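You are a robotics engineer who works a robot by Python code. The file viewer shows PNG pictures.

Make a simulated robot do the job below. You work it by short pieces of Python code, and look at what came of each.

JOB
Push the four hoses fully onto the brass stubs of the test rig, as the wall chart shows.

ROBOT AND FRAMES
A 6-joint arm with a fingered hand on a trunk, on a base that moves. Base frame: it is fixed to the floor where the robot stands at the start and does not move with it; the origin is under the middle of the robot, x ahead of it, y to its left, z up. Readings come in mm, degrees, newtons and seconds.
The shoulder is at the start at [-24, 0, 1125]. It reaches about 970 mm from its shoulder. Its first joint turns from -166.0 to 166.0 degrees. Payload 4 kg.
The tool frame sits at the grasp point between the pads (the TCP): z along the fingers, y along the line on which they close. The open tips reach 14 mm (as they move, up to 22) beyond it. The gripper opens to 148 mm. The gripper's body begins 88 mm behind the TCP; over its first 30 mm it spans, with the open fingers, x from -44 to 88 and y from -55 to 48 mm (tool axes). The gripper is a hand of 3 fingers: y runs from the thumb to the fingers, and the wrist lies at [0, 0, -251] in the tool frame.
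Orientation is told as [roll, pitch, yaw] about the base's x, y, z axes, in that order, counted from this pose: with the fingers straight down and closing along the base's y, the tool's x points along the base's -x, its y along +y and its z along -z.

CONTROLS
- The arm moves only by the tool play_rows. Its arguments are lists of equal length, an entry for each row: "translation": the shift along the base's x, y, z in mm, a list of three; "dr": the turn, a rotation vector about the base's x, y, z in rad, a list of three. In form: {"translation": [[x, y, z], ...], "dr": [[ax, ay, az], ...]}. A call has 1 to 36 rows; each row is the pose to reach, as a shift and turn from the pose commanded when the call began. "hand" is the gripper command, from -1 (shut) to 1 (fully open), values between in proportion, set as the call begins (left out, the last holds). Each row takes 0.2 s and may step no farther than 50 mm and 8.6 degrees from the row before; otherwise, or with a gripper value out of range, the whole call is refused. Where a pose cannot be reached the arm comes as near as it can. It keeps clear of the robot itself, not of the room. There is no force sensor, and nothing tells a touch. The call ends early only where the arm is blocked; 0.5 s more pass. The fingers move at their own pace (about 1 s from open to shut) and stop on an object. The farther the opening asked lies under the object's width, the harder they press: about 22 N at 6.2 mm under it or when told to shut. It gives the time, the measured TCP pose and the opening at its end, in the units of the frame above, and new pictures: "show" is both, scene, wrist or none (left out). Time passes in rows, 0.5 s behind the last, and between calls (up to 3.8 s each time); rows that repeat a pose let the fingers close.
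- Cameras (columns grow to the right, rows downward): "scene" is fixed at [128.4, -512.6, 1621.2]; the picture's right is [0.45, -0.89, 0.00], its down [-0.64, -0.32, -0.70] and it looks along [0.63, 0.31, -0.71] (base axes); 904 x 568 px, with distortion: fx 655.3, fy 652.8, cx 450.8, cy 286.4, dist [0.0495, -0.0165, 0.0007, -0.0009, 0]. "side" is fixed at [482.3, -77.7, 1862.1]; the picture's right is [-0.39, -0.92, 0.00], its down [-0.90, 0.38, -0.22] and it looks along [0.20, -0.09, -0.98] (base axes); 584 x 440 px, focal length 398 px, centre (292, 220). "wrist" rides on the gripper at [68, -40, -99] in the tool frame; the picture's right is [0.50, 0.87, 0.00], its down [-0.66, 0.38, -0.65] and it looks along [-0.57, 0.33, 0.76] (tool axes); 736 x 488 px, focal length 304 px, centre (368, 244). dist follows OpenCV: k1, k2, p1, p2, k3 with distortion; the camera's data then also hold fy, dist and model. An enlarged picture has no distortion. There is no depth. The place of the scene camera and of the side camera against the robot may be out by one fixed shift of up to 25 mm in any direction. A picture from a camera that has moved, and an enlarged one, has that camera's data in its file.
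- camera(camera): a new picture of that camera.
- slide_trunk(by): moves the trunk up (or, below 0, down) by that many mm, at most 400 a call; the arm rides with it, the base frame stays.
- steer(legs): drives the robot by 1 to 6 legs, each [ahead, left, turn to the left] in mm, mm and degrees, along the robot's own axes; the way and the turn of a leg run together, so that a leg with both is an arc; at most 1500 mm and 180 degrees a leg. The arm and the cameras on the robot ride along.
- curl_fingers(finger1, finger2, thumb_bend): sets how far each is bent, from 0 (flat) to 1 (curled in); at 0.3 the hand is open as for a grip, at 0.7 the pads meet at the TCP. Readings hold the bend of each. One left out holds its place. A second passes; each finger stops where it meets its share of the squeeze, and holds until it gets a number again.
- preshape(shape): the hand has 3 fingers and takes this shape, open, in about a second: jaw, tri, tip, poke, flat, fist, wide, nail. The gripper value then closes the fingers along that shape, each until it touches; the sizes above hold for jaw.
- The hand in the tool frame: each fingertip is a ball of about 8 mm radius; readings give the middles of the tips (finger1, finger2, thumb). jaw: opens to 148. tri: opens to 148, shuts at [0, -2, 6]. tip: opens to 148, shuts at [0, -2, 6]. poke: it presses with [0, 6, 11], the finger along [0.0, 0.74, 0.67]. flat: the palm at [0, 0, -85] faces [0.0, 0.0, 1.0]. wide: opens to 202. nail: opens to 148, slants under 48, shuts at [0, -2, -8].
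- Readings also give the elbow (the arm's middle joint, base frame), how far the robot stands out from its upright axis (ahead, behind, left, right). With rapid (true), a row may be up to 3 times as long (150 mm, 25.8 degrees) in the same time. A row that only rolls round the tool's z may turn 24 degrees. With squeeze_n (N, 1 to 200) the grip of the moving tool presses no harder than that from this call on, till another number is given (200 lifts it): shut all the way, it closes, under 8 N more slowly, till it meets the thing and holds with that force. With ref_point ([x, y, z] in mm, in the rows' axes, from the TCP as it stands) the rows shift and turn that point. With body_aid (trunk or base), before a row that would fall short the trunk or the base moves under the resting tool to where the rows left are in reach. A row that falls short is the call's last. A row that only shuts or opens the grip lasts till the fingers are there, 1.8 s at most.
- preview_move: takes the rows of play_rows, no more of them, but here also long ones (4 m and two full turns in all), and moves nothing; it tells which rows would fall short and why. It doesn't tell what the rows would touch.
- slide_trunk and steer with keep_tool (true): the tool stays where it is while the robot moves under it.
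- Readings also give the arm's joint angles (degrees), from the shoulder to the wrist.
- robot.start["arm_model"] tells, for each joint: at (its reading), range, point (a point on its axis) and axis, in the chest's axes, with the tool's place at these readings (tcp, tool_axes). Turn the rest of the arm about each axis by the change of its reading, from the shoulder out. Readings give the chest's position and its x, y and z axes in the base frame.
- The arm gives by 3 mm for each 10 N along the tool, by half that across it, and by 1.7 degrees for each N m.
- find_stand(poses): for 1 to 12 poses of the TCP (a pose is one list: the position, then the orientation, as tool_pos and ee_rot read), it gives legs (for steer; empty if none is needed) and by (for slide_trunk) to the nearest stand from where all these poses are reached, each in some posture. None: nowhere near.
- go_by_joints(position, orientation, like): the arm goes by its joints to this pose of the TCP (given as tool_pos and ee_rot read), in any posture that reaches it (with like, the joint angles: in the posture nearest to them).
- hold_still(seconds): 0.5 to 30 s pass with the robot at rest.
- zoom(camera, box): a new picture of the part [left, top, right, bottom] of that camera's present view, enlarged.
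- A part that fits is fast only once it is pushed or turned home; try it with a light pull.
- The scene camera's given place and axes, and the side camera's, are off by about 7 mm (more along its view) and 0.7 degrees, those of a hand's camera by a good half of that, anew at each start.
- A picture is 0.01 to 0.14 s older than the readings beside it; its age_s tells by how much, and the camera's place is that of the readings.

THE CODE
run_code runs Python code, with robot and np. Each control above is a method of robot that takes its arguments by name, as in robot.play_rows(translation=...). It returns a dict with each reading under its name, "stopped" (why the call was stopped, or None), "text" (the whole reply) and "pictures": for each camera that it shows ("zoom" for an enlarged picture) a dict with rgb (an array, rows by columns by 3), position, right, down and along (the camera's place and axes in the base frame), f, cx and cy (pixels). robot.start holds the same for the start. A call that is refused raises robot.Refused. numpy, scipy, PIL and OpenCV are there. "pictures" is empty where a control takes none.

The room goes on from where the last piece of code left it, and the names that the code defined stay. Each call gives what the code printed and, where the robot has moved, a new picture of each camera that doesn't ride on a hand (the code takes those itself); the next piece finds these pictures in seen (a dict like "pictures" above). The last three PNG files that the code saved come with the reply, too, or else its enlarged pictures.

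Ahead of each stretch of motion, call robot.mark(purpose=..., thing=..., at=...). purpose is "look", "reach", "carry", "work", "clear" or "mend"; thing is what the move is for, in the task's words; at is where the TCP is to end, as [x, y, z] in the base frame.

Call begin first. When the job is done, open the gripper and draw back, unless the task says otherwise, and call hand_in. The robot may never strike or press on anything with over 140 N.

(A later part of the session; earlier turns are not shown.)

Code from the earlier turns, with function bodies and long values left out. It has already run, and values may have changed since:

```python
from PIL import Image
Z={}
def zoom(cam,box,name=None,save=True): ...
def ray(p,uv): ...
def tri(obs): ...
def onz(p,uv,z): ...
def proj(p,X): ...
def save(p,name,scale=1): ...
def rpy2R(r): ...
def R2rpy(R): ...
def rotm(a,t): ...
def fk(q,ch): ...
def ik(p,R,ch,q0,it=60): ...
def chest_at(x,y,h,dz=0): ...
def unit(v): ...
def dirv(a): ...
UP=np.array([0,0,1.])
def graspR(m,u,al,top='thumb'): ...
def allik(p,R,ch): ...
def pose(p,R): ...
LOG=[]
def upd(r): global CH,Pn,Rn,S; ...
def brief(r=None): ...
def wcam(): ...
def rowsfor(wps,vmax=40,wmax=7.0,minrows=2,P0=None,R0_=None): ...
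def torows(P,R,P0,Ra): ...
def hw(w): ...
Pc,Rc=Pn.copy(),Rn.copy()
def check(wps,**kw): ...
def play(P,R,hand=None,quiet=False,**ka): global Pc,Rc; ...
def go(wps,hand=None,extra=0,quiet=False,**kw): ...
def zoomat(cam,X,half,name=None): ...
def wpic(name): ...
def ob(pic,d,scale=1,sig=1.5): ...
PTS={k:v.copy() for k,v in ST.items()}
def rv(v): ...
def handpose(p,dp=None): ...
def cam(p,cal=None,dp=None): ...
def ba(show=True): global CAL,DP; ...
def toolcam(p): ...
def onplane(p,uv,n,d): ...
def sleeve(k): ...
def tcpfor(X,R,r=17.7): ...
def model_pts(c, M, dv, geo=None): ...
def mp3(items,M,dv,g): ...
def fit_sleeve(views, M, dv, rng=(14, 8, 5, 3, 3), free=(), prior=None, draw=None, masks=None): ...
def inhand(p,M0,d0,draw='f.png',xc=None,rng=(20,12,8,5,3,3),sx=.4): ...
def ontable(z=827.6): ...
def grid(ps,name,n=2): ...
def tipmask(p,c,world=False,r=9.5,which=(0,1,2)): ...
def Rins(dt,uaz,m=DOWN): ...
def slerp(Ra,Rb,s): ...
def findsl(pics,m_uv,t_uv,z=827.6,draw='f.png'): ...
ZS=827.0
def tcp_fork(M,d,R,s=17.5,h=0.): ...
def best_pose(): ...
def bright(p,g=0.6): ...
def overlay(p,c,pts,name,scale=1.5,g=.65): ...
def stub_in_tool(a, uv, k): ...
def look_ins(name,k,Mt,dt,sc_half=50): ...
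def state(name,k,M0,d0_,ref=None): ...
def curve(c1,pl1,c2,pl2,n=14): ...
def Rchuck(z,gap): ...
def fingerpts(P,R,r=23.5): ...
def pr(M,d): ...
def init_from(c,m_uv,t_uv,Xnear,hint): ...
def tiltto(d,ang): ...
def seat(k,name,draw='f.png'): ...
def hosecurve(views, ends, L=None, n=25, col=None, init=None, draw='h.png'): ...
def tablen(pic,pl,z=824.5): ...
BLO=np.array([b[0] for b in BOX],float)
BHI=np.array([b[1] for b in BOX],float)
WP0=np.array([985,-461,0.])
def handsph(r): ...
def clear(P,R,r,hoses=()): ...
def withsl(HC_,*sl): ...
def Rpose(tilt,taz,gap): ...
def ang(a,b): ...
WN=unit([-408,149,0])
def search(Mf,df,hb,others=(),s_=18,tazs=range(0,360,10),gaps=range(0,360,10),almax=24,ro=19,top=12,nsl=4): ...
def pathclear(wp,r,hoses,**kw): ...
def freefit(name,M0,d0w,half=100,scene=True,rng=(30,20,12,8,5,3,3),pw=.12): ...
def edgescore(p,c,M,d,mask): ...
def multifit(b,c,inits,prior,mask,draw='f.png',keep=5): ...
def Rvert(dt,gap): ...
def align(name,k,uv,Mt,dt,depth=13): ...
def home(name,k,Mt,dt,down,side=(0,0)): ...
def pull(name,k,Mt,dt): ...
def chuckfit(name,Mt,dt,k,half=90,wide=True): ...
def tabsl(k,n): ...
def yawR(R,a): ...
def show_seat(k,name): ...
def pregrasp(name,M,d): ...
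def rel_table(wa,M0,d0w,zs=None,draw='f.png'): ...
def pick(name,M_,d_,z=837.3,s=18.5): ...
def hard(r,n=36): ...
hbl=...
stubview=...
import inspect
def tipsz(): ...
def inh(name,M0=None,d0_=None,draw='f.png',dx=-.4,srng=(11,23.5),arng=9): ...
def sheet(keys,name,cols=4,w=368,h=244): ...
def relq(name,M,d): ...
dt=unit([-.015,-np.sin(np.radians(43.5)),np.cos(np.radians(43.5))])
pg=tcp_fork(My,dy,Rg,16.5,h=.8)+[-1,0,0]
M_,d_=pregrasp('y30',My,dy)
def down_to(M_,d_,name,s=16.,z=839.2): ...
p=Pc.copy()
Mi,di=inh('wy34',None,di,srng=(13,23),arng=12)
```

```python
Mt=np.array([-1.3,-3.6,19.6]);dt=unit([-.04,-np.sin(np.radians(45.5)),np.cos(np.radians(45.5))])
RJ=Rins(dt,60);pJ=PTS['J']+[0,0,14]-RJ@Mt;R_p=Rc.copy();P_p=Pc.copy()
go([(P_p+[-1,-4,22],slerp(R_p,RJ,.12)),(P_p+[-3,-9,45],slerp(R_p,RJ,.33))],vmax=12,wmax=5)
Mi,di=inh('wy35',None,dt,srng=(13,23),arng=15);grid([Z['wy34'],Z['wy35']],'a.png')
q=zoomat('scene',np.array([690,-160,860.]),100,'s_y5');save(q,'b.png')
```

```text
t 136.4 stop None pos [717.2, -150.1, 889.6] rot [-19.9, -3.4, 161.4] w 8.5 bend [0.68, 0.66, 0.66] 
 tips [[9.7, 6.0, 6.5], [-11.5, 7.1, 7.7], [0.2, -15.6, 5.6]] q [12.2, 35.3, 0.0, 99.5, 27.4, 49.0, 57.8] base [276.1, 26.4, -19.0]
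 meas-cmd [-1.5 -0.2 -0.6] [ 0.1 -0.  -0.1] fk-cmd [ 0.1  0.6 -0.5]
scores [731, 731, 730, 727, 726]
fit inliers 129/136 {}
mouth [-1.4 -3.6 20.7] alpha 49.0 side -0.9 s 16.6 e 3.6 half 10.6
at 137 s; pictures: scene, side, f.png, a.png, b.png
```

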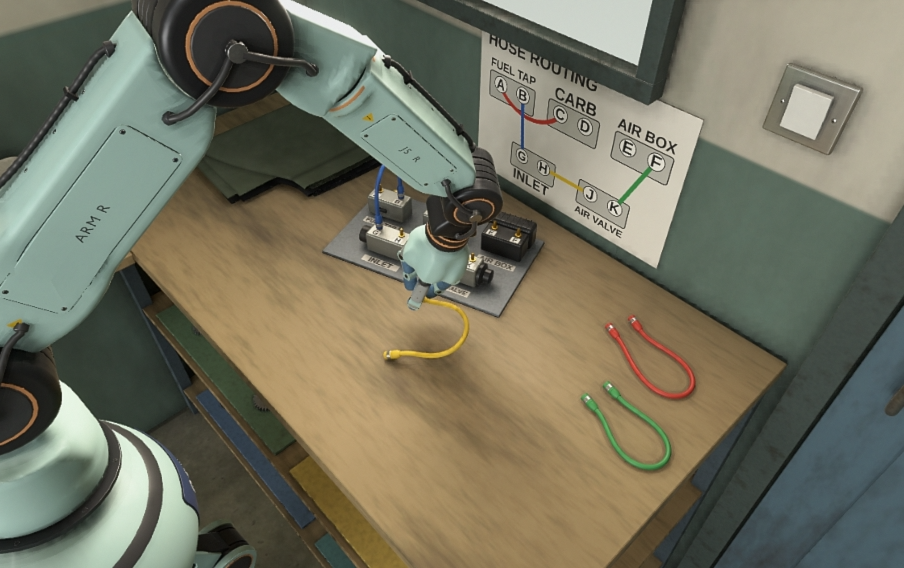

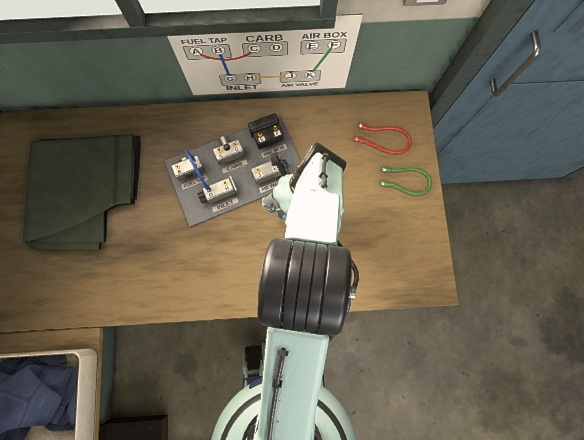

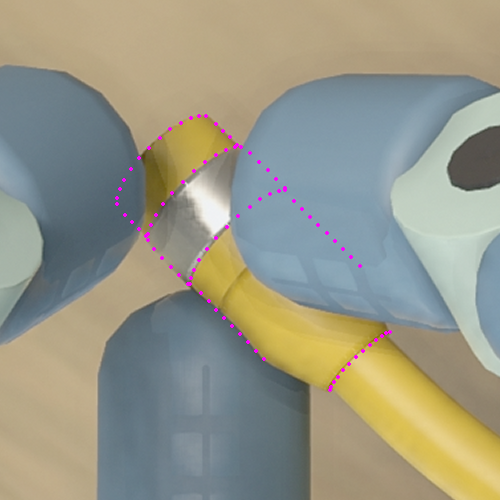

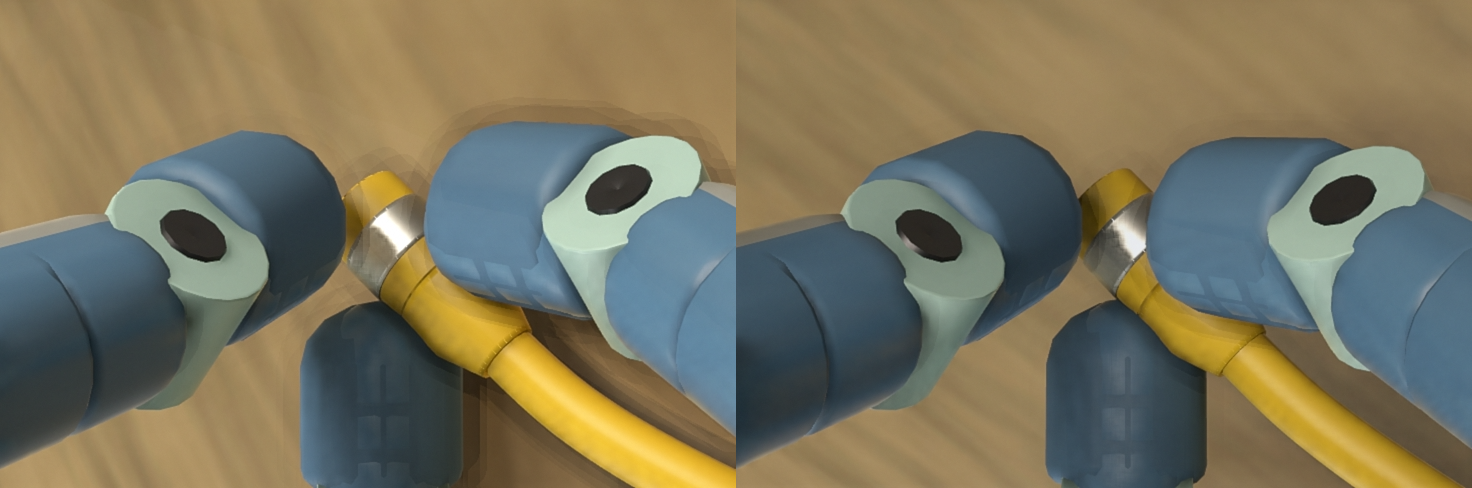

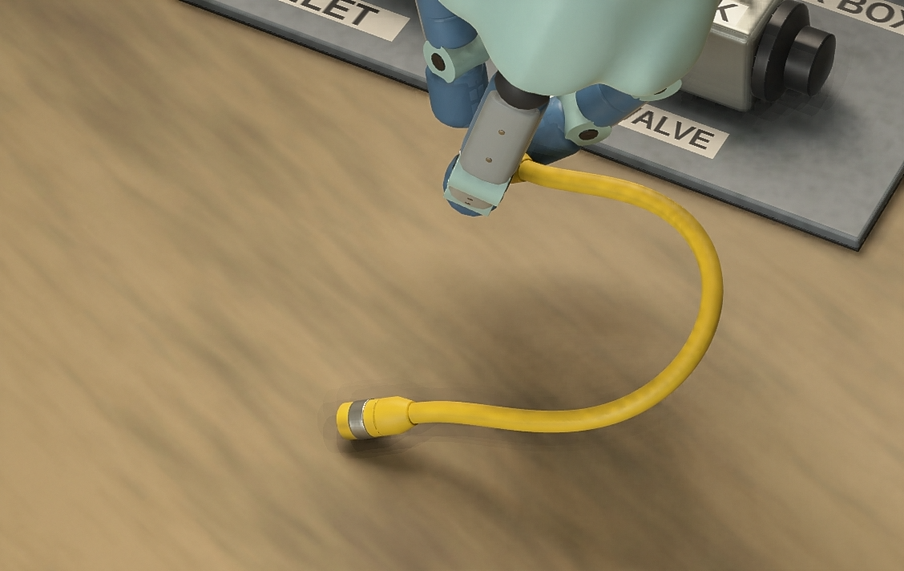

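```python
Mt=np.array([-1.4,-3.6,20.4]);dt=unit([-.03,-np.sin(np.radians(47)),np.cos(np.radians(47))])
RJ=Rins(dt,60);pJ=PTS['J']+[0,0,14]-RJ@Mt;Rv=Rins(dt,74)
wp=[(np.array([718,-151,889.]),slerp(Rc,Rv,.5)),(np.array([724,-150,897.]),slerp(Rc,Rv,.93)),(np.array([770,-140,928.]),slerp(Rv,RJ,.5)),(pJ+[-14,-2,12],RJ),(pJ,RJ)]
check(wp,vmax=20,wmax=7);pathclear(wp,14,[hbl],vmax=20,wmax=7)
go(wp,vmax=20,wmax=7)
Mi,di=inh('wy36',None,dt,srng=(13,23),arng=15)
stubview('y36b','J',Mi,di)
```

```text
rows 19 min [-18.6  31.5  51.2 -53.1  38.7  60.3   0. ] max [ 11.3  61.9 104.7  24.9  88.9 145.8   0.1] end [-18.6  61.9  51.2 -41.7  88.9 134.5   0.1] maxstep [ 3.6  4.   8.3 11.5  5.1 12.3  0.1]
[[ 52  52  52  53  52  51  49  49  50  52  52  52  47  42  37  27  21  15  12]
 [145 141 136 125 113  99  86  72  62  55  51  49  50  45  37  30  26  21  18]]
t 140.7 stop None pos [845.5, -128.2, 910.8] rot [47.2, 1.7, 148.3] w 8.0 bend [0.68, 0.66, 0.66] 
 tips [[10.3, 4.7, 6.0], [-11.5, 7.1, 7.7], [0.2, -15.6, 5.6]] q [-18.6, 62.3, 0.0, 50.5, -41.9, 89.2, 134.4] base [276.1, 26.4, -19.0]
 meas-cmd [-0.2 -0.7 -1. ] [-0.2  0.1 -0.1] fk-cmd [ 1.2 -1.  -0.9]
scores [678, 677, 677, 676, 675]
fit inliers 123/131 {}
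mouth [-1.3 -2.9 21.8] alpha 45.6 side -0.2 s 16.8 e 4.5 half 11.0
mouth-stub [-0.2 -2.2 12.6] [0.008, -0.038, -0.999]
at 142 s; pictures: scene, side, f.png, a.png, b.png
```

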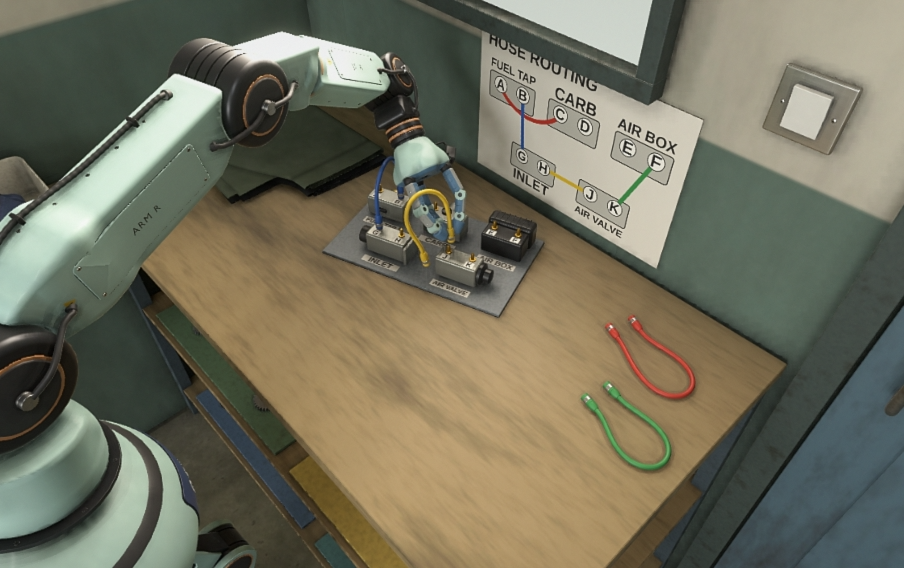

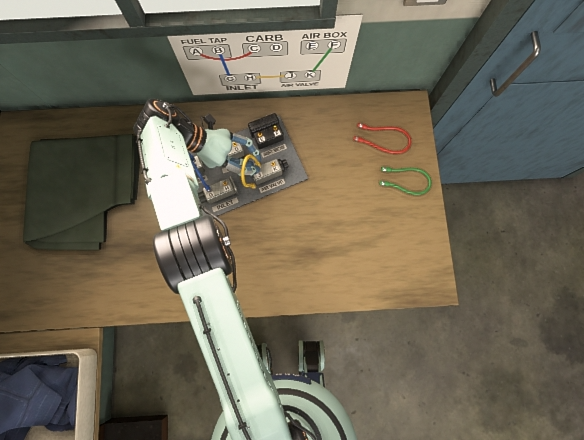

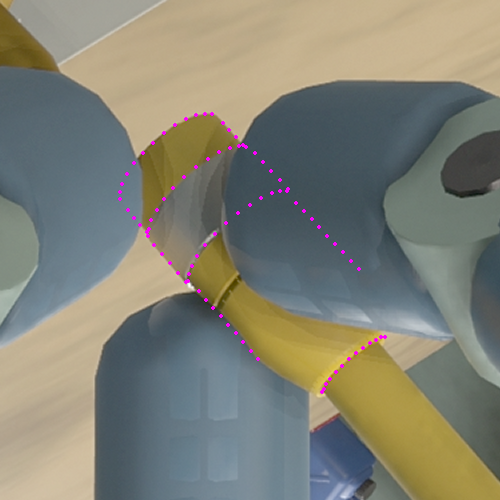

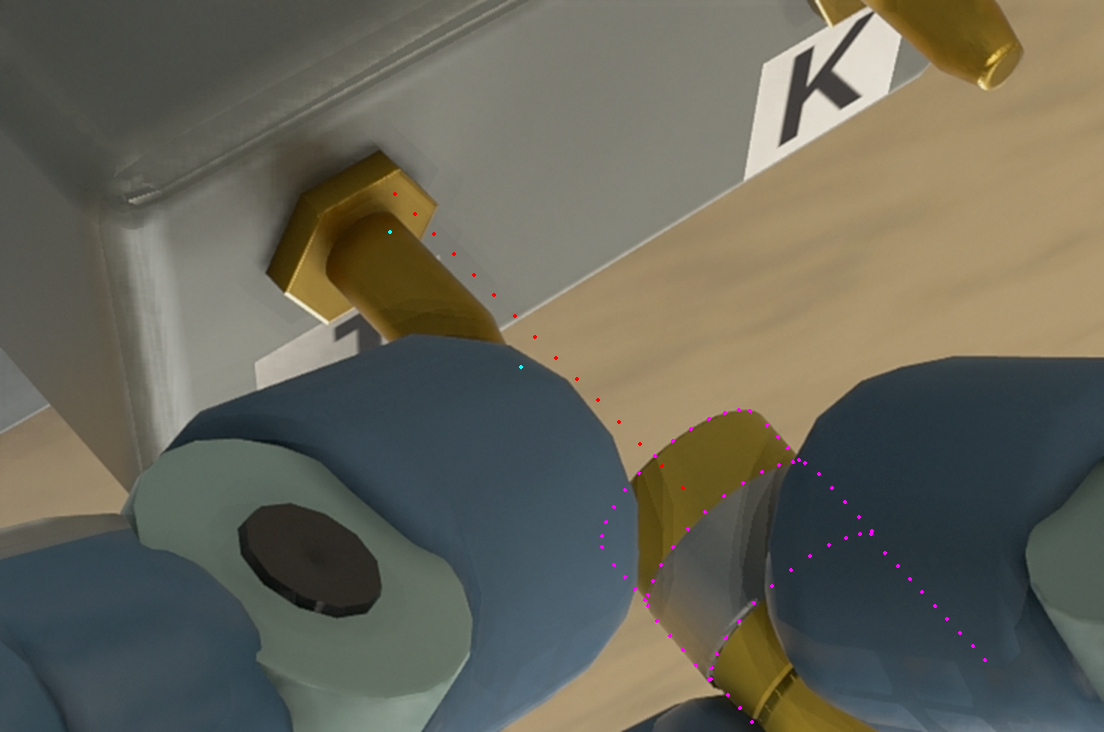

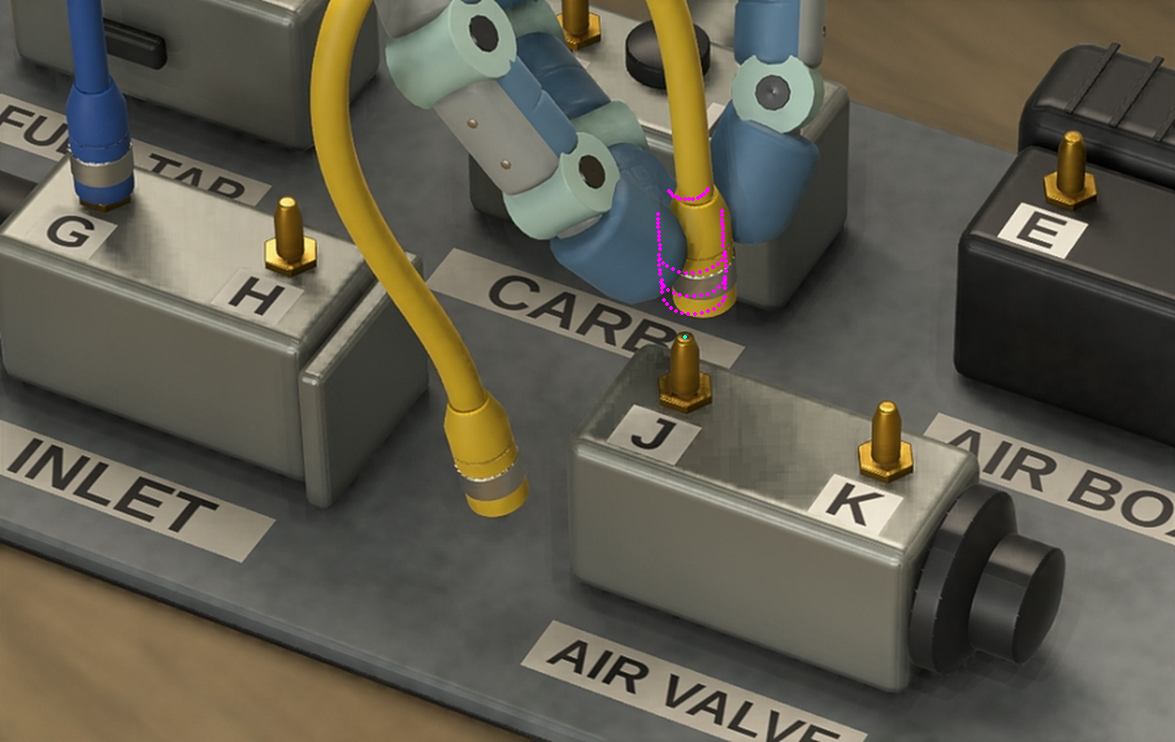

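```python
def two_view(wname,sname,k,uv,Mt,dt,depth=13,draw='f.png'):
    b=Z[wname];ct=toolcam(b);o,v=ray(ct,uv);P0=best_pose();X=Rn.T@(PTS[k]-depth*UP-P0);X2=o+v*((X-o)@v)
    P=P0+Rn@(X-X2);print('pose fix',P-P0)
    cw=dict(ct);cw['position']=P+Rn@ct['position']
    for a in('right','down','along'):cw[a]=Rn@ct[a]
    q=Z[sname];cq=cam(q)
    best=None
    M,d=fit_sleeve([(bright(b),cw),(q,cq)],P+Rn@Mt,Rn@dt,rng=(16,12,8,5,3,3),masks=[tipmask(b,ct,which=(0,2)),None],draw=draw)
    print('mouth-stub',M-PTS[k],d.round(3).tolist(),'tool',Rn.T@(M-P),(Rn.T@d).round(3).tolist());return M-PTS[k],d,Rn.T@(M-P),Rn.T@d
print(Z['wy36b']['rgb'].shape, toolcam(Z['wy36b']).keys())
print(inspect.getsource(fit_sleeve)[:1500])
D,dw,Mt2,dt2=two_view('wy36b','s_y36b','J',np.array([366,250])/1.5,Mi,di)
```

```text
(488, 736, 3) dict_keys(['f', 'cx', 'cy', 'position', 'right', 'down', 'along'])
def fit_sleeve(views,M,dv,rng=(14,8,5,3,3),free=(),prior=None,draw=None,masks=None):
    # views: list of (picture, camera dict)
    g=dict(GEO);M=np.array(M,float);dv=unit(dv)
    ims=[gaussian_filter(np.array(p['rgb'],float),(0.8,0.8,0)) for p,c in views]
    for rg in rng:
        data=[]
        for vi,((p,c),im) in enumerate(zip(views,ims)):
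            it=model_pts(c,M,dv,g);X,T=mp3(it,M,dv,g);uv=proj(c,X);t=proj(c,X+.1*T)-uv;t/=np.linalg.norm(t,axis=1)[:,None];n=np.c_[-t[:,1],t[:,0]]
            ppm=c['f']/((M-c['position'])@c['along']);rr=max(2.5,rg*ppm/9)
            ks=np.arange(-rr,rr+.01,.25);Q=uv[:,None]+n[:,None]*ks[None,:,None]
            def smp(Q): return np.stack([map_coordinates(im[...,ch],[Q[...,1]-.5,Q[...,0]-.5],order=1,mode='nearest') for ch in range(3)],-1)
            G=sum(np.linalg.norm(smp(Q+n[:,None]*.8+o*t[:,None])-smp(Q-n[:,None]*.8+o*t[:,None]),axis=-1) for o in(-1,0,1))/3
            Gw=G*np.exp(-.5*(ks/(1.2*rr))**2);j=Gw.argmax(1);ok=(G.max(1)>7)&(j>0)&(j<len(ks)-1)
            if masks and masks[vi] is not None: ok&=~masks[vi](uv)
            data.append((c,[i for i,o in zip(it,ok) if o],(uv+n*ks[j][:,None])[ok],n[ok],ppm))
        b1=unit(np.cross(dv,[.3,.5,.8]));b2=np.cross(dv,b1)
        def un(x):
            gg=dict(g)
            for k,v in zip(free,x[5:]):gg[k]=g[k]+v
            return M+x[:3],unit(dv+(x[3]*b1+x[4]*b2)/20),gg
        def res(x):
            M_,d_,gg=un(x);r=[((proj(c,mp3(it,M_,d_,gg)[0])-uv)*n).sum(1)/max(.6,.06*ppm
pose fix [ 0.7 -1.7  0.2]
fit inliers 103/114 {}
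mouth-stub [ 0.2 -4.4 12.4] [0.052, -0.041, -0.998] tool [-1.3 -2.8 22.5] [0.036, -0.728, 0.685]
at 142 s; pictures: f.png
```

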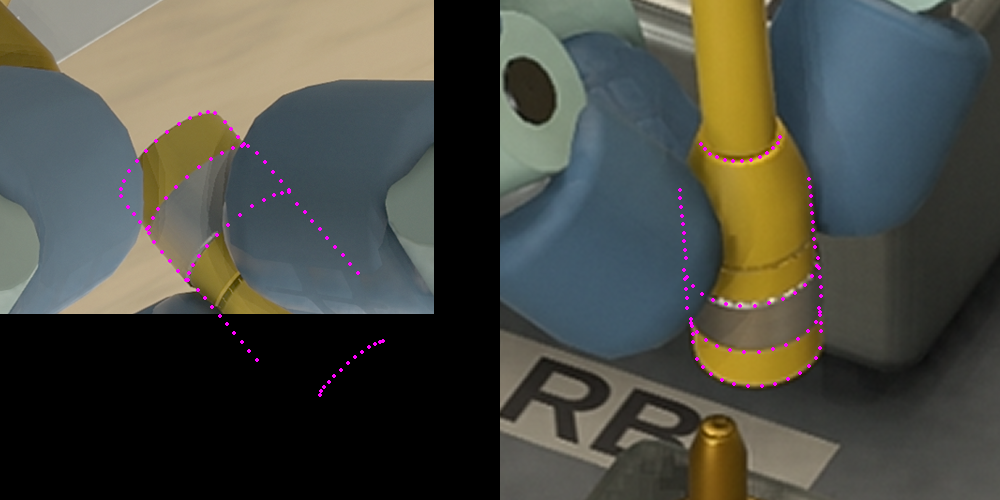

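```python
p0=Pc-D   # commanded pose with the mouth at the tip
robot.mark(purpose='work',thing='yellow hose on stub J',at=[float(x) for x in p0-[0,0,4]])
play([p0+[0,-1.2,8.5],p0+[0,0,4.5],p0+[0,0,1.5],p0-[0,0,1],p0-[0,0,3],p0-[0,0,4.5]],[Rc]*6)
def both(name,k,Mt,dt,half=75):
    b=zoomat('wrist',Pn+Rn@[0,0,16],half,'w'+name);q=zoomat('scene',PTS[k]+[-5,0,14],45,'s_'+name)
    qq=dict(q);qq['rgb']=np.array(Image.fromarray(np.array(q['rgb']).astype(np.uint8)).resize((773,488),Image.LANCZOS));grid([bright(b,.75),qq],'a.png')
both('y37','J',Mt2,dt2)
```

```text
t 143.6 stop None pos [845.6, -123.4, 894.5] rot [47.2, 1.8, 148.4] w 8.2 bend [0.68, 0.69, 0.66] 
 tips [[10.9, 4.7, 6.6], [-10.7, 3.5, 5.8], [0.2, -15.6, 5.6]] q [-19.1, 63.7, 0.0, 50.4, -41.8, 88.5, 135.6] base [276.1, 26.4, -19.0]
 meas-cmd [ 0.1 -0.2 -0.3] [-0.2  0.  -0. ] fk-cmd [0.4 1.2 0.5]
at 144 s; pictures: scene, side, a.png
```

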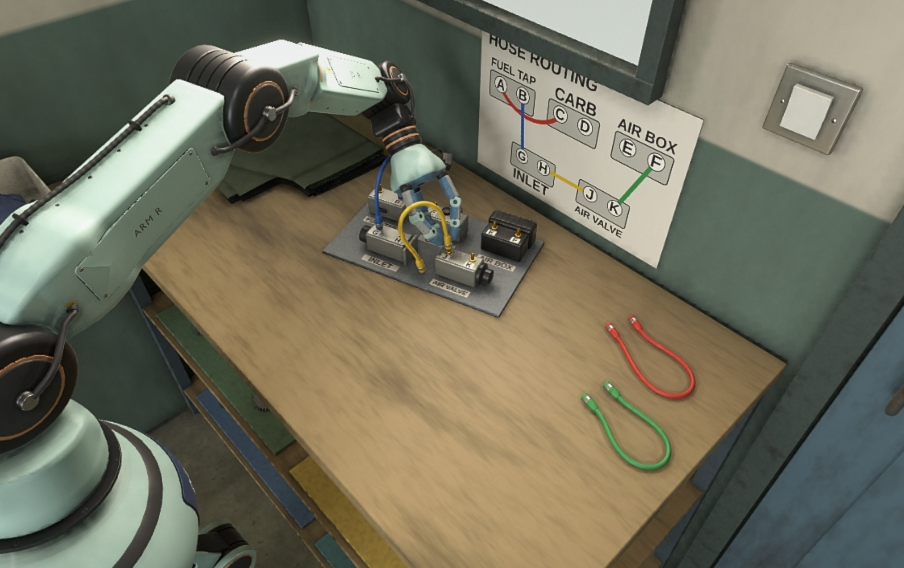

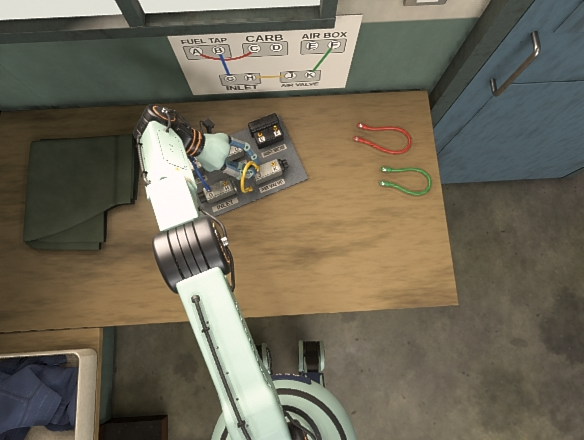

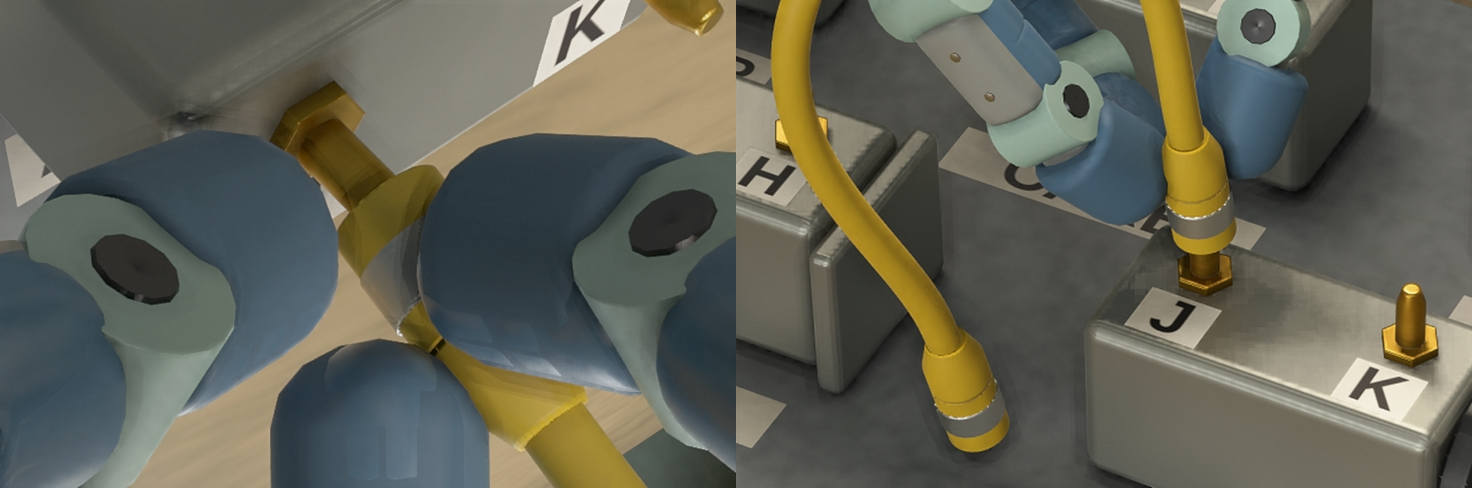

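```python
seat('J','s_y37s',draw='b.png')
Mi,di=inh('wy37b',None,dt,srng=(13,23),arng=9,draw='c.png')
a=zoomat('scene',PTS['J']+[-20,0,20],90,'s_y37f');b=zoomat('side',PTS['J']+[-20,0,20],90,'d_y37f')
bb=dict(b);bb['rgb']=np.array(Image.fromarray(np.array(b['rgb']).astype(np.uint8)).resize((758,571),Image.LANCZOS))
grid([a,bb],'a.png')
```

```text
fit inliers 43/58 {}
J mouth-tip [  0.4  -0.7 -10.8] [0.236, 0.031, -0.971]
scores [486, 485, 484, 392, 351]
fit inliers 116/123 {}
mouth [ 0.9 -1.6 21.9] alpha 43.5 side 4.6 s 15.4 e 6.7 half 10.8
at 145 s; pictures: b.png, c.png, a.png
```

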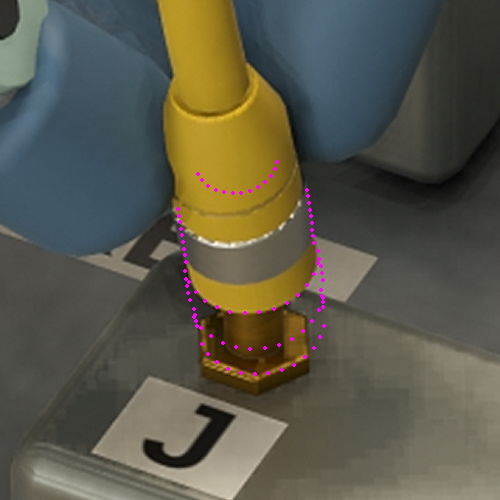

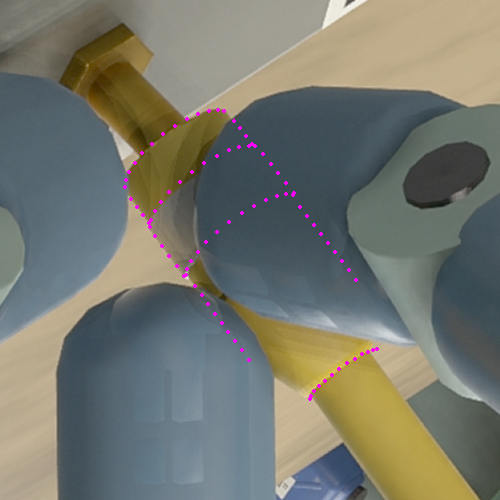

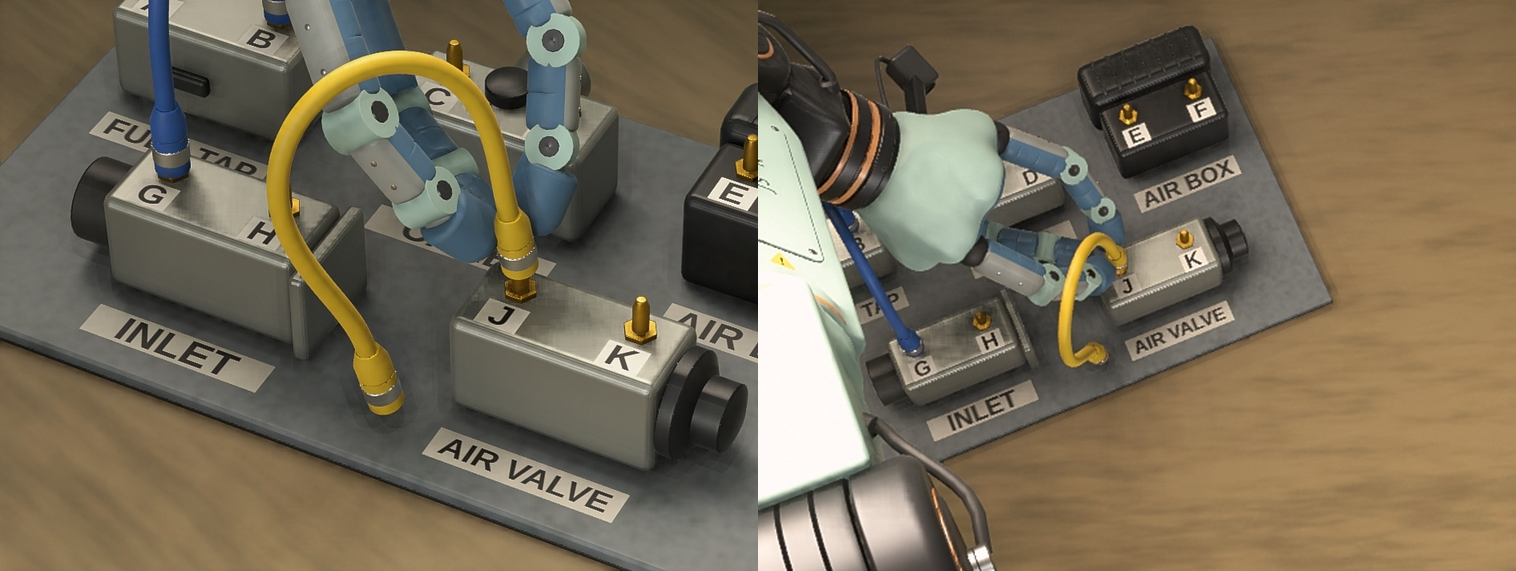

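```python
q=Z['s_y37s'];c=cam(q);k='J'
b=Z['wy37b'];ct=toolcam(b)
D,dw,Mt2,dt2=two_view('wy37b','s_y37s','J',proj(ct,Rn.T@(PTS['J']-13*UP-best_pose()-[.7,-1.7,.2])),Mi,di,draw='b.png')
cs,cd=cam(Z['s_y37f']),cam(Z['d_y37f']);ks=758/Z['d_y37f']['rgb'].shape[1]
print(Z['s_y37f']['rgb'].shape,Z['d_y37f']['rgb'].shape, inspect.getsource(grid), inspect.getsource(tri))
save(Z['s_y37f'],'a.png');save(Z['d_y37f'],'c.png',2)
```

```text
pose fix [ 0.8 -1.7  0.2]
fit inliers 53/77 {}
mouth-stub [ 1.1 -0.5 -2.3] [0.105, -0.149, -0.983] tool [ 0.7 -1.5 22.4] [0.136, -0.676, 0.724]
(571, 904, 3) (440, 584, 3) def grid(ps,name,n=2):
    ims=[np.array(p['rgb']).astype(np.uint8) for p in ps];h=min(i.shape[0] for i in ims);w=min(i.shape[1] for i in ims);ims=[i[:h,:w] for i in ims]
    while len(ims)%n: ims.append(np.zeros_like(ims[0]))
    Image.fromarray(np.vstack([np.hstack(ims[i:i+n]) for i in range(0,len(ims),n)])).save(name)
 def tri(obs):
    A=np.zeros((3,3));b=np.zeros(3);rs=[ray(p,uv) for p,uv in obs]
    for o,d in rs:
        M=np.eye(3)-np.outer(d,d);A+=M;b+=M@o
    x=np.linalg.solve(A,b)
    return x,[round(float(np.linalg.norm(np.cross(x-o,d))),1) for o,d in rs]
at 145 s; pictures: b.png, a.png, c.png
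```

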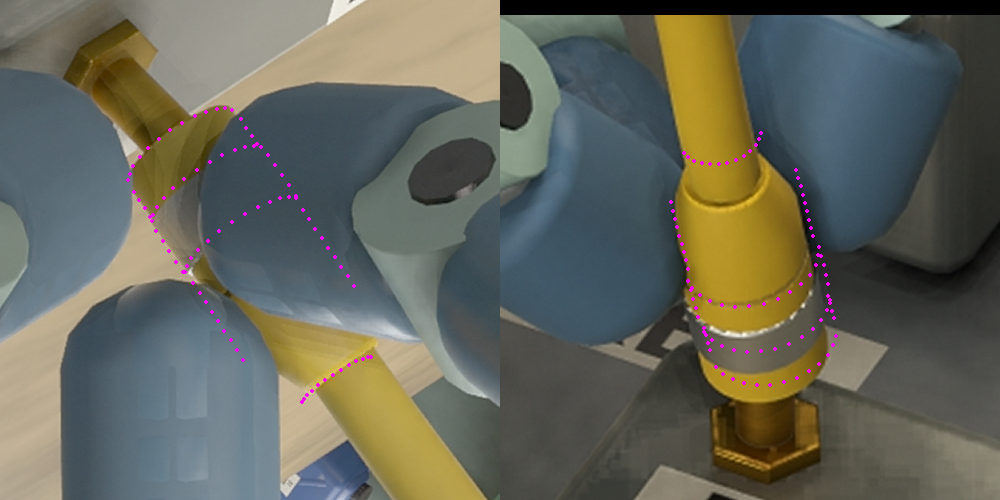

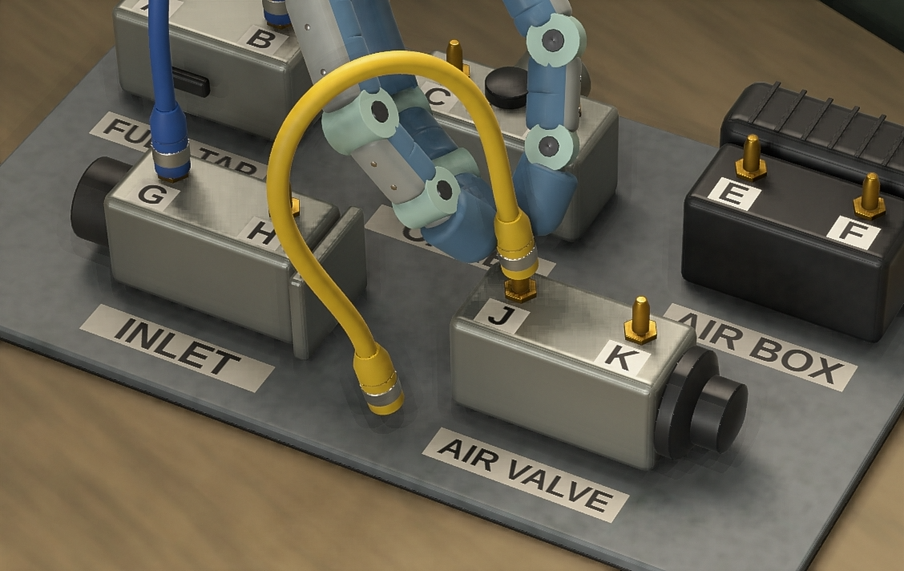

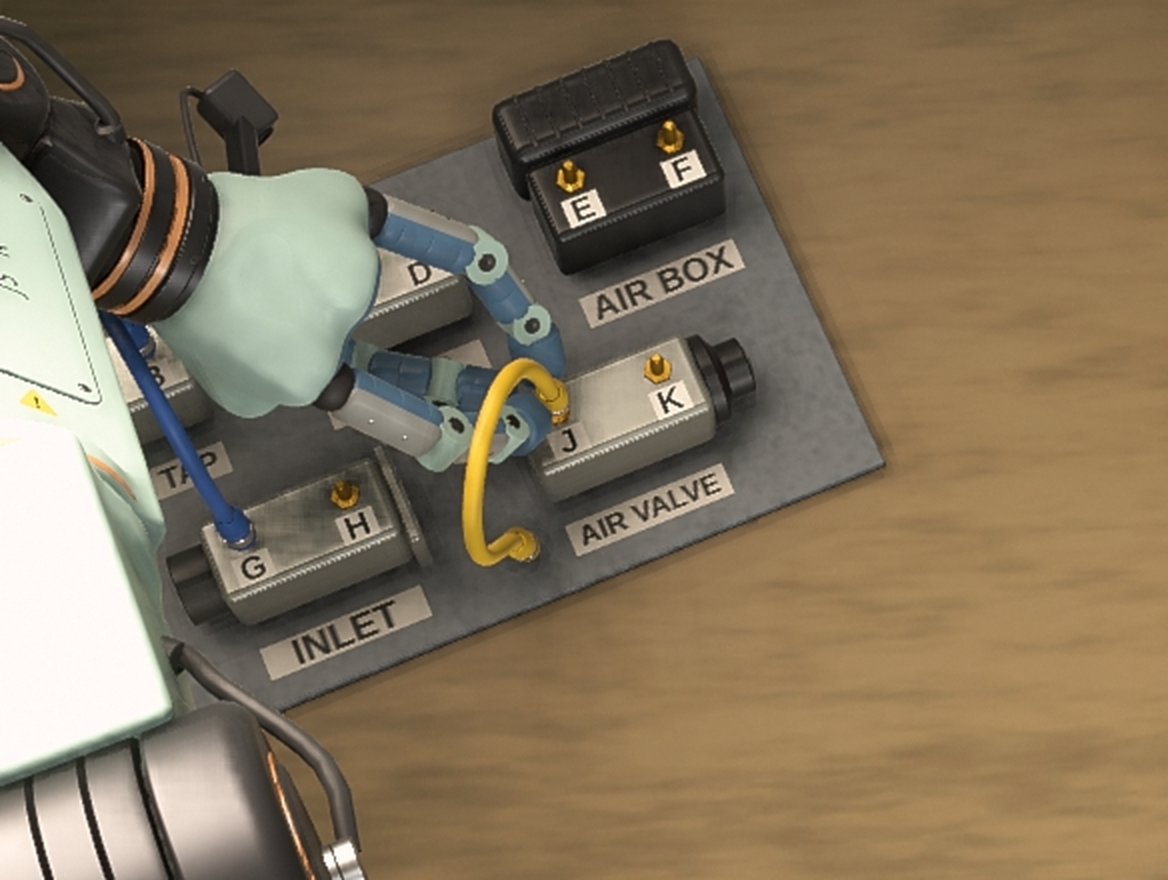

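```python
mf,e1=tri([(cs,(386,404)),(cd,(527/2,548/2))]);tf,e2=tri([(cs,(367,348)),(cd,(513/2,543/2))]);print(mf,e1,tf,e2)
Mf,df=fit_sleeve([(Z['s_y37f'],cs),(Z['d_y37f'],cd)],mf,unit(mf-tf),rng=(10,8,5,3,3),draw='b.png');print('free',Mf,df.round(2).tolist())
q=Z['s_y37s'];c=cam(q)
best=[]
for dz in(-2,-3.5,-5):
    M,d=fit_sleeve([(q,c)],PTS['J']+[0,0,dz],unit([.15,-.1,-1]),rng=(10,8,5,3,3),prior=lambda M,d:[((M-PTS['J'])@unit(np.r_[c['along'][:2],0]))/.05],draw='c.png');print(M-PTS['J'],d.round(3).tolist())
Mh,dh=M,d
HC=hosecurve([(cs,[(508,200),(500,150),(480,100),(440,68),(390,62),(335,82),(295,125),(279,180),(287,240),(315,280),(345,312)]),(cd,np.array([(545,382),(525,368),(500,390),(483,440),(473,500),(482,550),(500,552)])/2)],(Mh-27*dh,dh,Mf-27*df,df),L=228)
print(HC.round(0).astype(int).tolist())
ax=unit(Mf-Mh);nh=unit(np.cross(UP,ax));print('normal',nh,'lean',((HC-Mh)@nh).round(0),((HC-Mh)@nh).mean())
```

```text
[ 801.3 -106.5  832.4] [0.2, 0.2] [ 797.3 -101.9  859.3] [0.5, 0.5]
fit inliers 162/177 {}
free [ 803.  -105.4  831.9] [0.18, -0.14, -0.97]
fit inliers 72/78 {}
[ 0.1 -0.1 -3.3] [0.181, -0.065, -0.981]
fit inliers 75/83 {}
[ 0.1 -0.1 -3.2] [0.204, -0.046, -0.978]
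fit inliers 76/83 {}
[ 0.1 -0.1 -3.2] [0.204, -0.046, -0.978]
len 230 cost 7.5
[[833, -137, 904], [832, -136, 910], [832, -136, 915], [832, -135, 919], [832, -134, 923], [832, -134, 928], [832, -133, 932], [832, -133, 937], [831, -133, 941], [829, -131, 946], [828, -130, 951], [826, -127, 957], [823, -124, 962], [820, -120, 966], [816, -116, 970], [812, -112, 973], [806, -107, 974], [800, -102, 973], [794, -98, 971], [788, -94, 967], [783, -91, 961], [780, -88, 954], [778, -86, 944], [778, -85, 933], [779, -86, 921], [781, -88, 909], [785, -91, 896], [789, -95, 884], [793, -99, 873], [797, -101, 864]]
normal [-0.7 -0.7  0. ] lean [ 3.  3.  3.  2.  1.  1.  1.  1.  1.  1.  1.  1. -0. -1. -1. -1. -1. -0.  1.  2.  2.  2.  2.  2.  2.  2.  2.  2.  1.  1.] 1.2189081295677715
at 145 s; pictures: b.png, c.png
```

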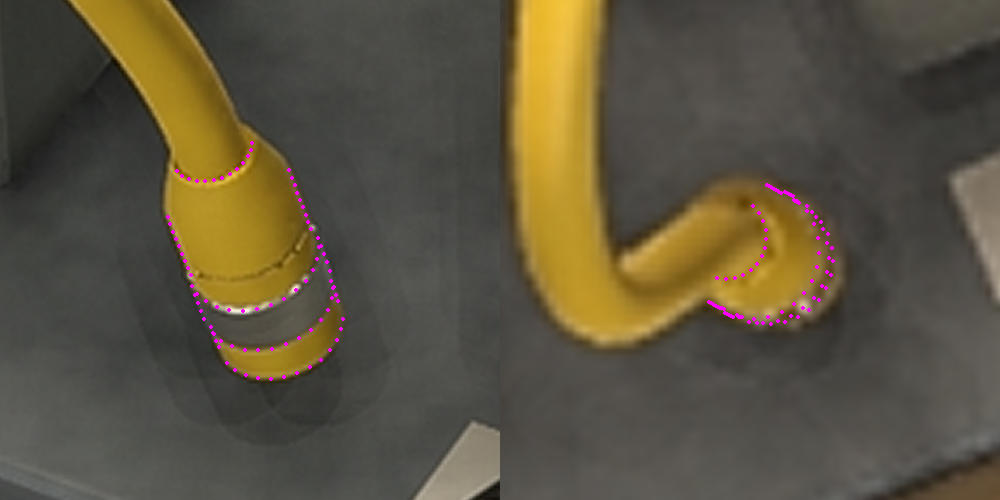

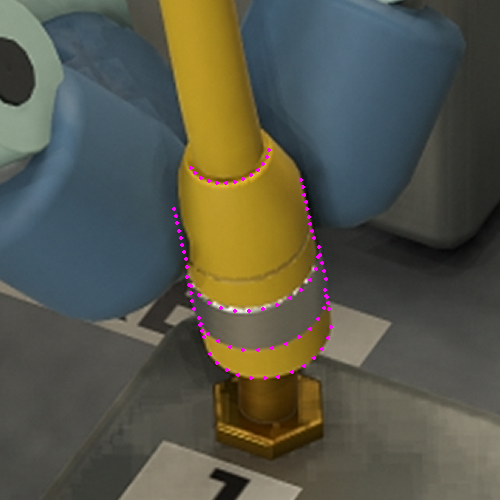

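```python
piv=PTS['J']+[0,0,-3.]
Pb=best_pose()+[.7,-1.7,.2]
def leanpose(psi,th,sh=0.):
    dR=rv(np.cross(UP,dirv(psi))*np.radians(th));return Pc+(dR@(Pb-piv)+piv-Pb)+sh*dirv(psi),dR@Rc,dR
print('now',np.round(clear(Pb,Rn,13,[hbl]),1))
for psi in(0,20,45,70,95):
    for th in(8,11,14):
        p,R,dR=leanpose(psi,th);q,e=ik(p,R,CH,S['joint angles'])
        print(psi,th,'eff %.1f'%(th*np.cos(np.radians(psi-45))),np.round(clear(p+Pb-Pc,R,14,[hbl]),1),q.round(0),round(e,1),'free z %.0f'%((dR@(Mf-piv)+piv)[2]))
```

```text
now [6.7 6.7]
0 8 eff 5.7 [5.  6.9] [-19.  72.   0.  34. -42. 100. 125.] 0.0 free z 837
0 11 eff 7.8 [4.4 6.8] [-19.  78.   0.  25. -43. 106. 120.] 0.1 free z 840
0 14 eff 9.9 [3.8 7.4] [-19.  83.   0.  15. -45. 111. 115.] 19.3 free z 842
20 8 eff 7.3 [4.3 0.6] [-20.  73.   0.  35. -44. 100. 128.] 0.0 free z 835
20 11 eff 10.0 [ 3.4 -1.6] [-20.  77.   0.  27. -46. 105. 123.] 0.0 free z 837
20 14 eff 12.7 [ 2.6 -4. ] [-20.  82.   0.  19. -48. 110. 119.] 2.9 free z 839
45 8 eff 8.0 [ 3.8 -6.7] [-20.  71.   0.  39. -46.  98. 132.] 0.1 free z 833
45 11 eff 11.0 [  2.7 -11.5] [-21.  75.   0.  34. -48. 102. 130.] 0.0 free z 833
45 14 eff 14.0 [  1.7 -15.2] [-21.  79.   0.  26. -51. 106. 127.] 0.1 free z 834
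70 8 eff 7.3 [  3.8 -10.9] [-21.  69.   0.  44. -47.  95. 137.] 0.0 free z 830
70 11 eff 10.0 [  2.7 -18.3] [-21.  71.   0.  42. -49.  97. 137.] 0.1 free z 829
70 14 eff 12.7 [  1.7 -23.8] [-22.  74.   0.  39. -52. 100. 137.] 0.0 free z 829
95 8 eff 5.1 [  4.3 -10. ] [-21.  66.   0.  50. -48.  91. 141.] 0.0 free z 827
95 11 eff 7.1 [  3.5 -17.9] [-22.  67.   0.  50. -50.  92. 144.] 0.1 free z 826
95 14 eff 9.0 [  2.6 -25.2] [-22.  68.   0.  49. -52.  93. 145.] 0.1 free z 825
at 145 s; pictures: none, as the robot has not moved
```

```python
for k in ('w26','w27','w28','w29','w30','w36','w37','w38','w39','w18','w19'):
    l=[l for l in LOG if abs(l['time']-Z[k]['t'])<.01][-1];ch=(np.array(l['chest position']),np.array(l['chest axes']).T)
    pf=(fk(np.array(l['joint angles']),ch)[0]+np.array(l['tool_pos']))/2;print(k,Z[k]['t'],'z %.1f'%pf[2],'defl',pf-Z[k]['Pc'])
def handsph3(rs):
    out=[]
    for a,r in zip((30,150,270),rs):
        e=dirv(a);ch=np.array([np.r_[e*r+[0,0,6],8.],np.r_[e*(r+16)+[0,0,-12],9.5],np.r_[e*(38+.55*r)+[0,0,-43],11],np.r_[e*40+[0,0,-88],11]])
        out+= [ch[0],(ch[0]+ch[1])/2,ch[1]]+list(np.linspace(ch[1],ch[2],4)[1:])+list(np.linspace(ch[2],ch[3],5)[1:])
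    return np.vstack([out,handsph(10)[0][30:]])
def clear3(P,R,rs,hoses=(),who=False):
    H_=handsph3(rs);X=H_[:,:3]@R.T+P
    dd=np.linalg.norm(np.maximum(np.maximum(BLO[None]-X[:,None],X[:,None]-BHI[None]),0),axis=2)-H_[:,3:4]
    w=(X-WP0)@WN-H_[:,3]-np.where(X[:,2]+H_[:,3]>1135,50,0)
    out=[min(dd.min(),w.min())]
    for h in hoses: out.append((np.linalg.norm(X[:,None]-h[None,:,:3],axis=2)-H_[:,3:4]-(h[None,:,3] if h.shape[1]>3 else 3.6)).min())
    if who: return out,np.unravel_index(dd.argmin(),dd.shape)
    return out
def Rjaw(uaz,up=0.):
    z=-(np.cos(np.radians(up))*dirv(uaz)+np.sin(np.radians(up))*UP);x=unit(UP-(UP@z)*z);return np.c_[x,np.cross(z,x),z]
for k in 'JHKFAC':
    print(k)
    for u in range(60,301,15):
        o=[]
        for up in(0,10):
            R=Rjaw(u,up)
            for dep in(7,13):
                P=PTS[k]+UP*(14-dep)-R@[0,-7,7.5];o.append(min(clear3(P,R,(9,9,19),[hbl])))
        if max(o)>-1: print('  u',u,np.round(o,0))
```

```text
w26 62.2 z 900.2 defl [ 0.1 -0.4  0.8]
w27 64.1 z 894.8 defl [0.5 0.5 2.4]
w28 65.9 z 888.3 defl [0.2 0.9 5.8]
w29 66.6 z 888.1 defl [-0.2  1.1  8.7]
w30 68.1 z 889.1 defl [ 0.   0.2 -0.9]
w36 79.9 z 909.4 defl [ 0.1 -1.9 -1.5]
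w37 82.0 z 896.4 defl [ 1.3 -2.1  2.1]
w38 83.4 z 887.6 defl [ 0.8 -1.3  6.3]
w39 84.3 z 889.1 defl [ 0.5 -0.1 -0.7]
w18 48.6 z 910.6 defl [ 1.  -0.3  0.5]
w19 50.3 z 896.2 defl [ 0.4  0.9 -0.3]
J
  u 120 [-3. -7. -0. -5.]
  u 135 [-1. -7. -1. -5.]
  u 165 [-4. -7. -1. -5.]
  u 285 [-0. -4.  0. -3.]
H
  u 120 [-1. -7. -0. -5.]
K
  u 120 [-1. -7. -0. -5.]
  u 135 [-3. -9. -1. -5.]
  u 165 [-4. -7. -1. -5.]
  u 270 [-3. -6. -0. -5.]
  u 285 [-0. -4.  0. -3.]
F
  u 210 [-1. -7. -0. -5.]
  u 225 [-1. -7. -1. -5.]
A
  u 75 [-1. -7. -1. -5.]
  u 90 [-4. -7.  0. -5.]
  u 120 [-1. -7. -0. -5.]
  u 135 [-1. -7. -1. -5.]
C
at 145 s; pictures: none, as the robot has not moved
```

```python
pm=np.array(S['fingertips'])[:2].mean(0);off=Pb-Pc
p1,R1,dR1=leanpose(22,10)
T1=p1+off+R1@pm;ax=R1[:,0]*np.sign(R1[:,0]@np.cross(UP,dirv(60)))
def ph2(f,sl=19,bk=7):
    dS=rv(ax*np.radians(sl*f));R=rv(-ax*np.radians(bk*f))@R1;T=piv+dS@(T1-piv);return T-R@pm-off,R,dS@dR1
rowsP,rowsR=[],[]
for f in(.15,.45,.75,1):
    p,R,_=leanpose(22,10*f);rowsP.append(p);rowsR.append(R)
for f in(.2,.45,.7,.9,1):
    p,R,dS=ph2(f);rowsP.append(p);rowsR.append(R)
HCl=(HC-piv)@dS.T+piv
for p,R in zip(rowsP,rowsR):
    q,e=ik(p,R,CH,S['joint angles']);print(p,np.round(clear(p+off,R,12,[hbl]),1),q.round(0),round(e,1))
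print('arch to hand',clear(p+off,R,12,[HCl[8:]])[1],'sleeve dir',dS@dh,'free',dS@(Mf-piv)+piv)
print(((HCl[::3]-p-off)@R).round(0))
print(robot.preview_move(**torows(np.array(rowsP),np.array(rowsR),Pc,Rc))['text'])
```

```text
[ 845.9 -123.   894.5] [6.1 6. ] [-19.  65.   0.  48. -42.  90. 134.] 0.2
[ 846.7 -122.7  893.8] [6.3 4.2] [-19.  68.   0.  43. -43.  95. 132.] 0.0
[ 847.4 -122.4  893.1] [5.8 0.5] [-20.  72.   0.  37. -44.  99. 129.] 0.2
[ 848.  -122.2  892.4] [ 5.1 -1.8] [-20.  76.   0.  30. -45. 103. 125.] 0.0
[ 848.5 -121.3  891.9] [4.8 0.3] [-20.  74.   0.  32. -44. 102. 126.] 0.0
[ 849.  -120.4  891.1] [4.5 2.1] [-19.  73.   0.  34. -43. 100. 126.] 0.0
[ 849.5 -119.5  890.3] [4.2 3.7] [-19.  72.   0.  36. -42.  99. 127.] 0.0
[ 849.8 -118.9  889.6] [4.1 5.2] [-19.  71.   0.  37. -40.  97. 127.] 0.2
[ 849.9 -118.6  889.2] [4. 6.] [-19.  70.   0.  38. -40.  97. 127.] 0.2
arch to hand -2.4645922089340027 sleeve dir [-0.1 -0.4 -0.9] free [ 788.  -121.2  837.9]
[[ -5.  17.  -0.]
 [ -6.  22. -14.]
 [ -6.  25. -27.]
 [ -9.  30. -40.]
 [-18.  33. -56.]
 [-34.  33. -68.]
 [-57.  30. -68.]
 [-74.  23. -53.]
 [-77.  10. -23.]
 [-64.  -1.  13.]]
every row is in reach
fingertips at the last pose, as now bent (base frame): [[853.0, -130.0, 887.0], [838.0, -119.0, 888.0], [852.0, -113.0, 874.0]]
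at 145 s; pictures: scene, side
```

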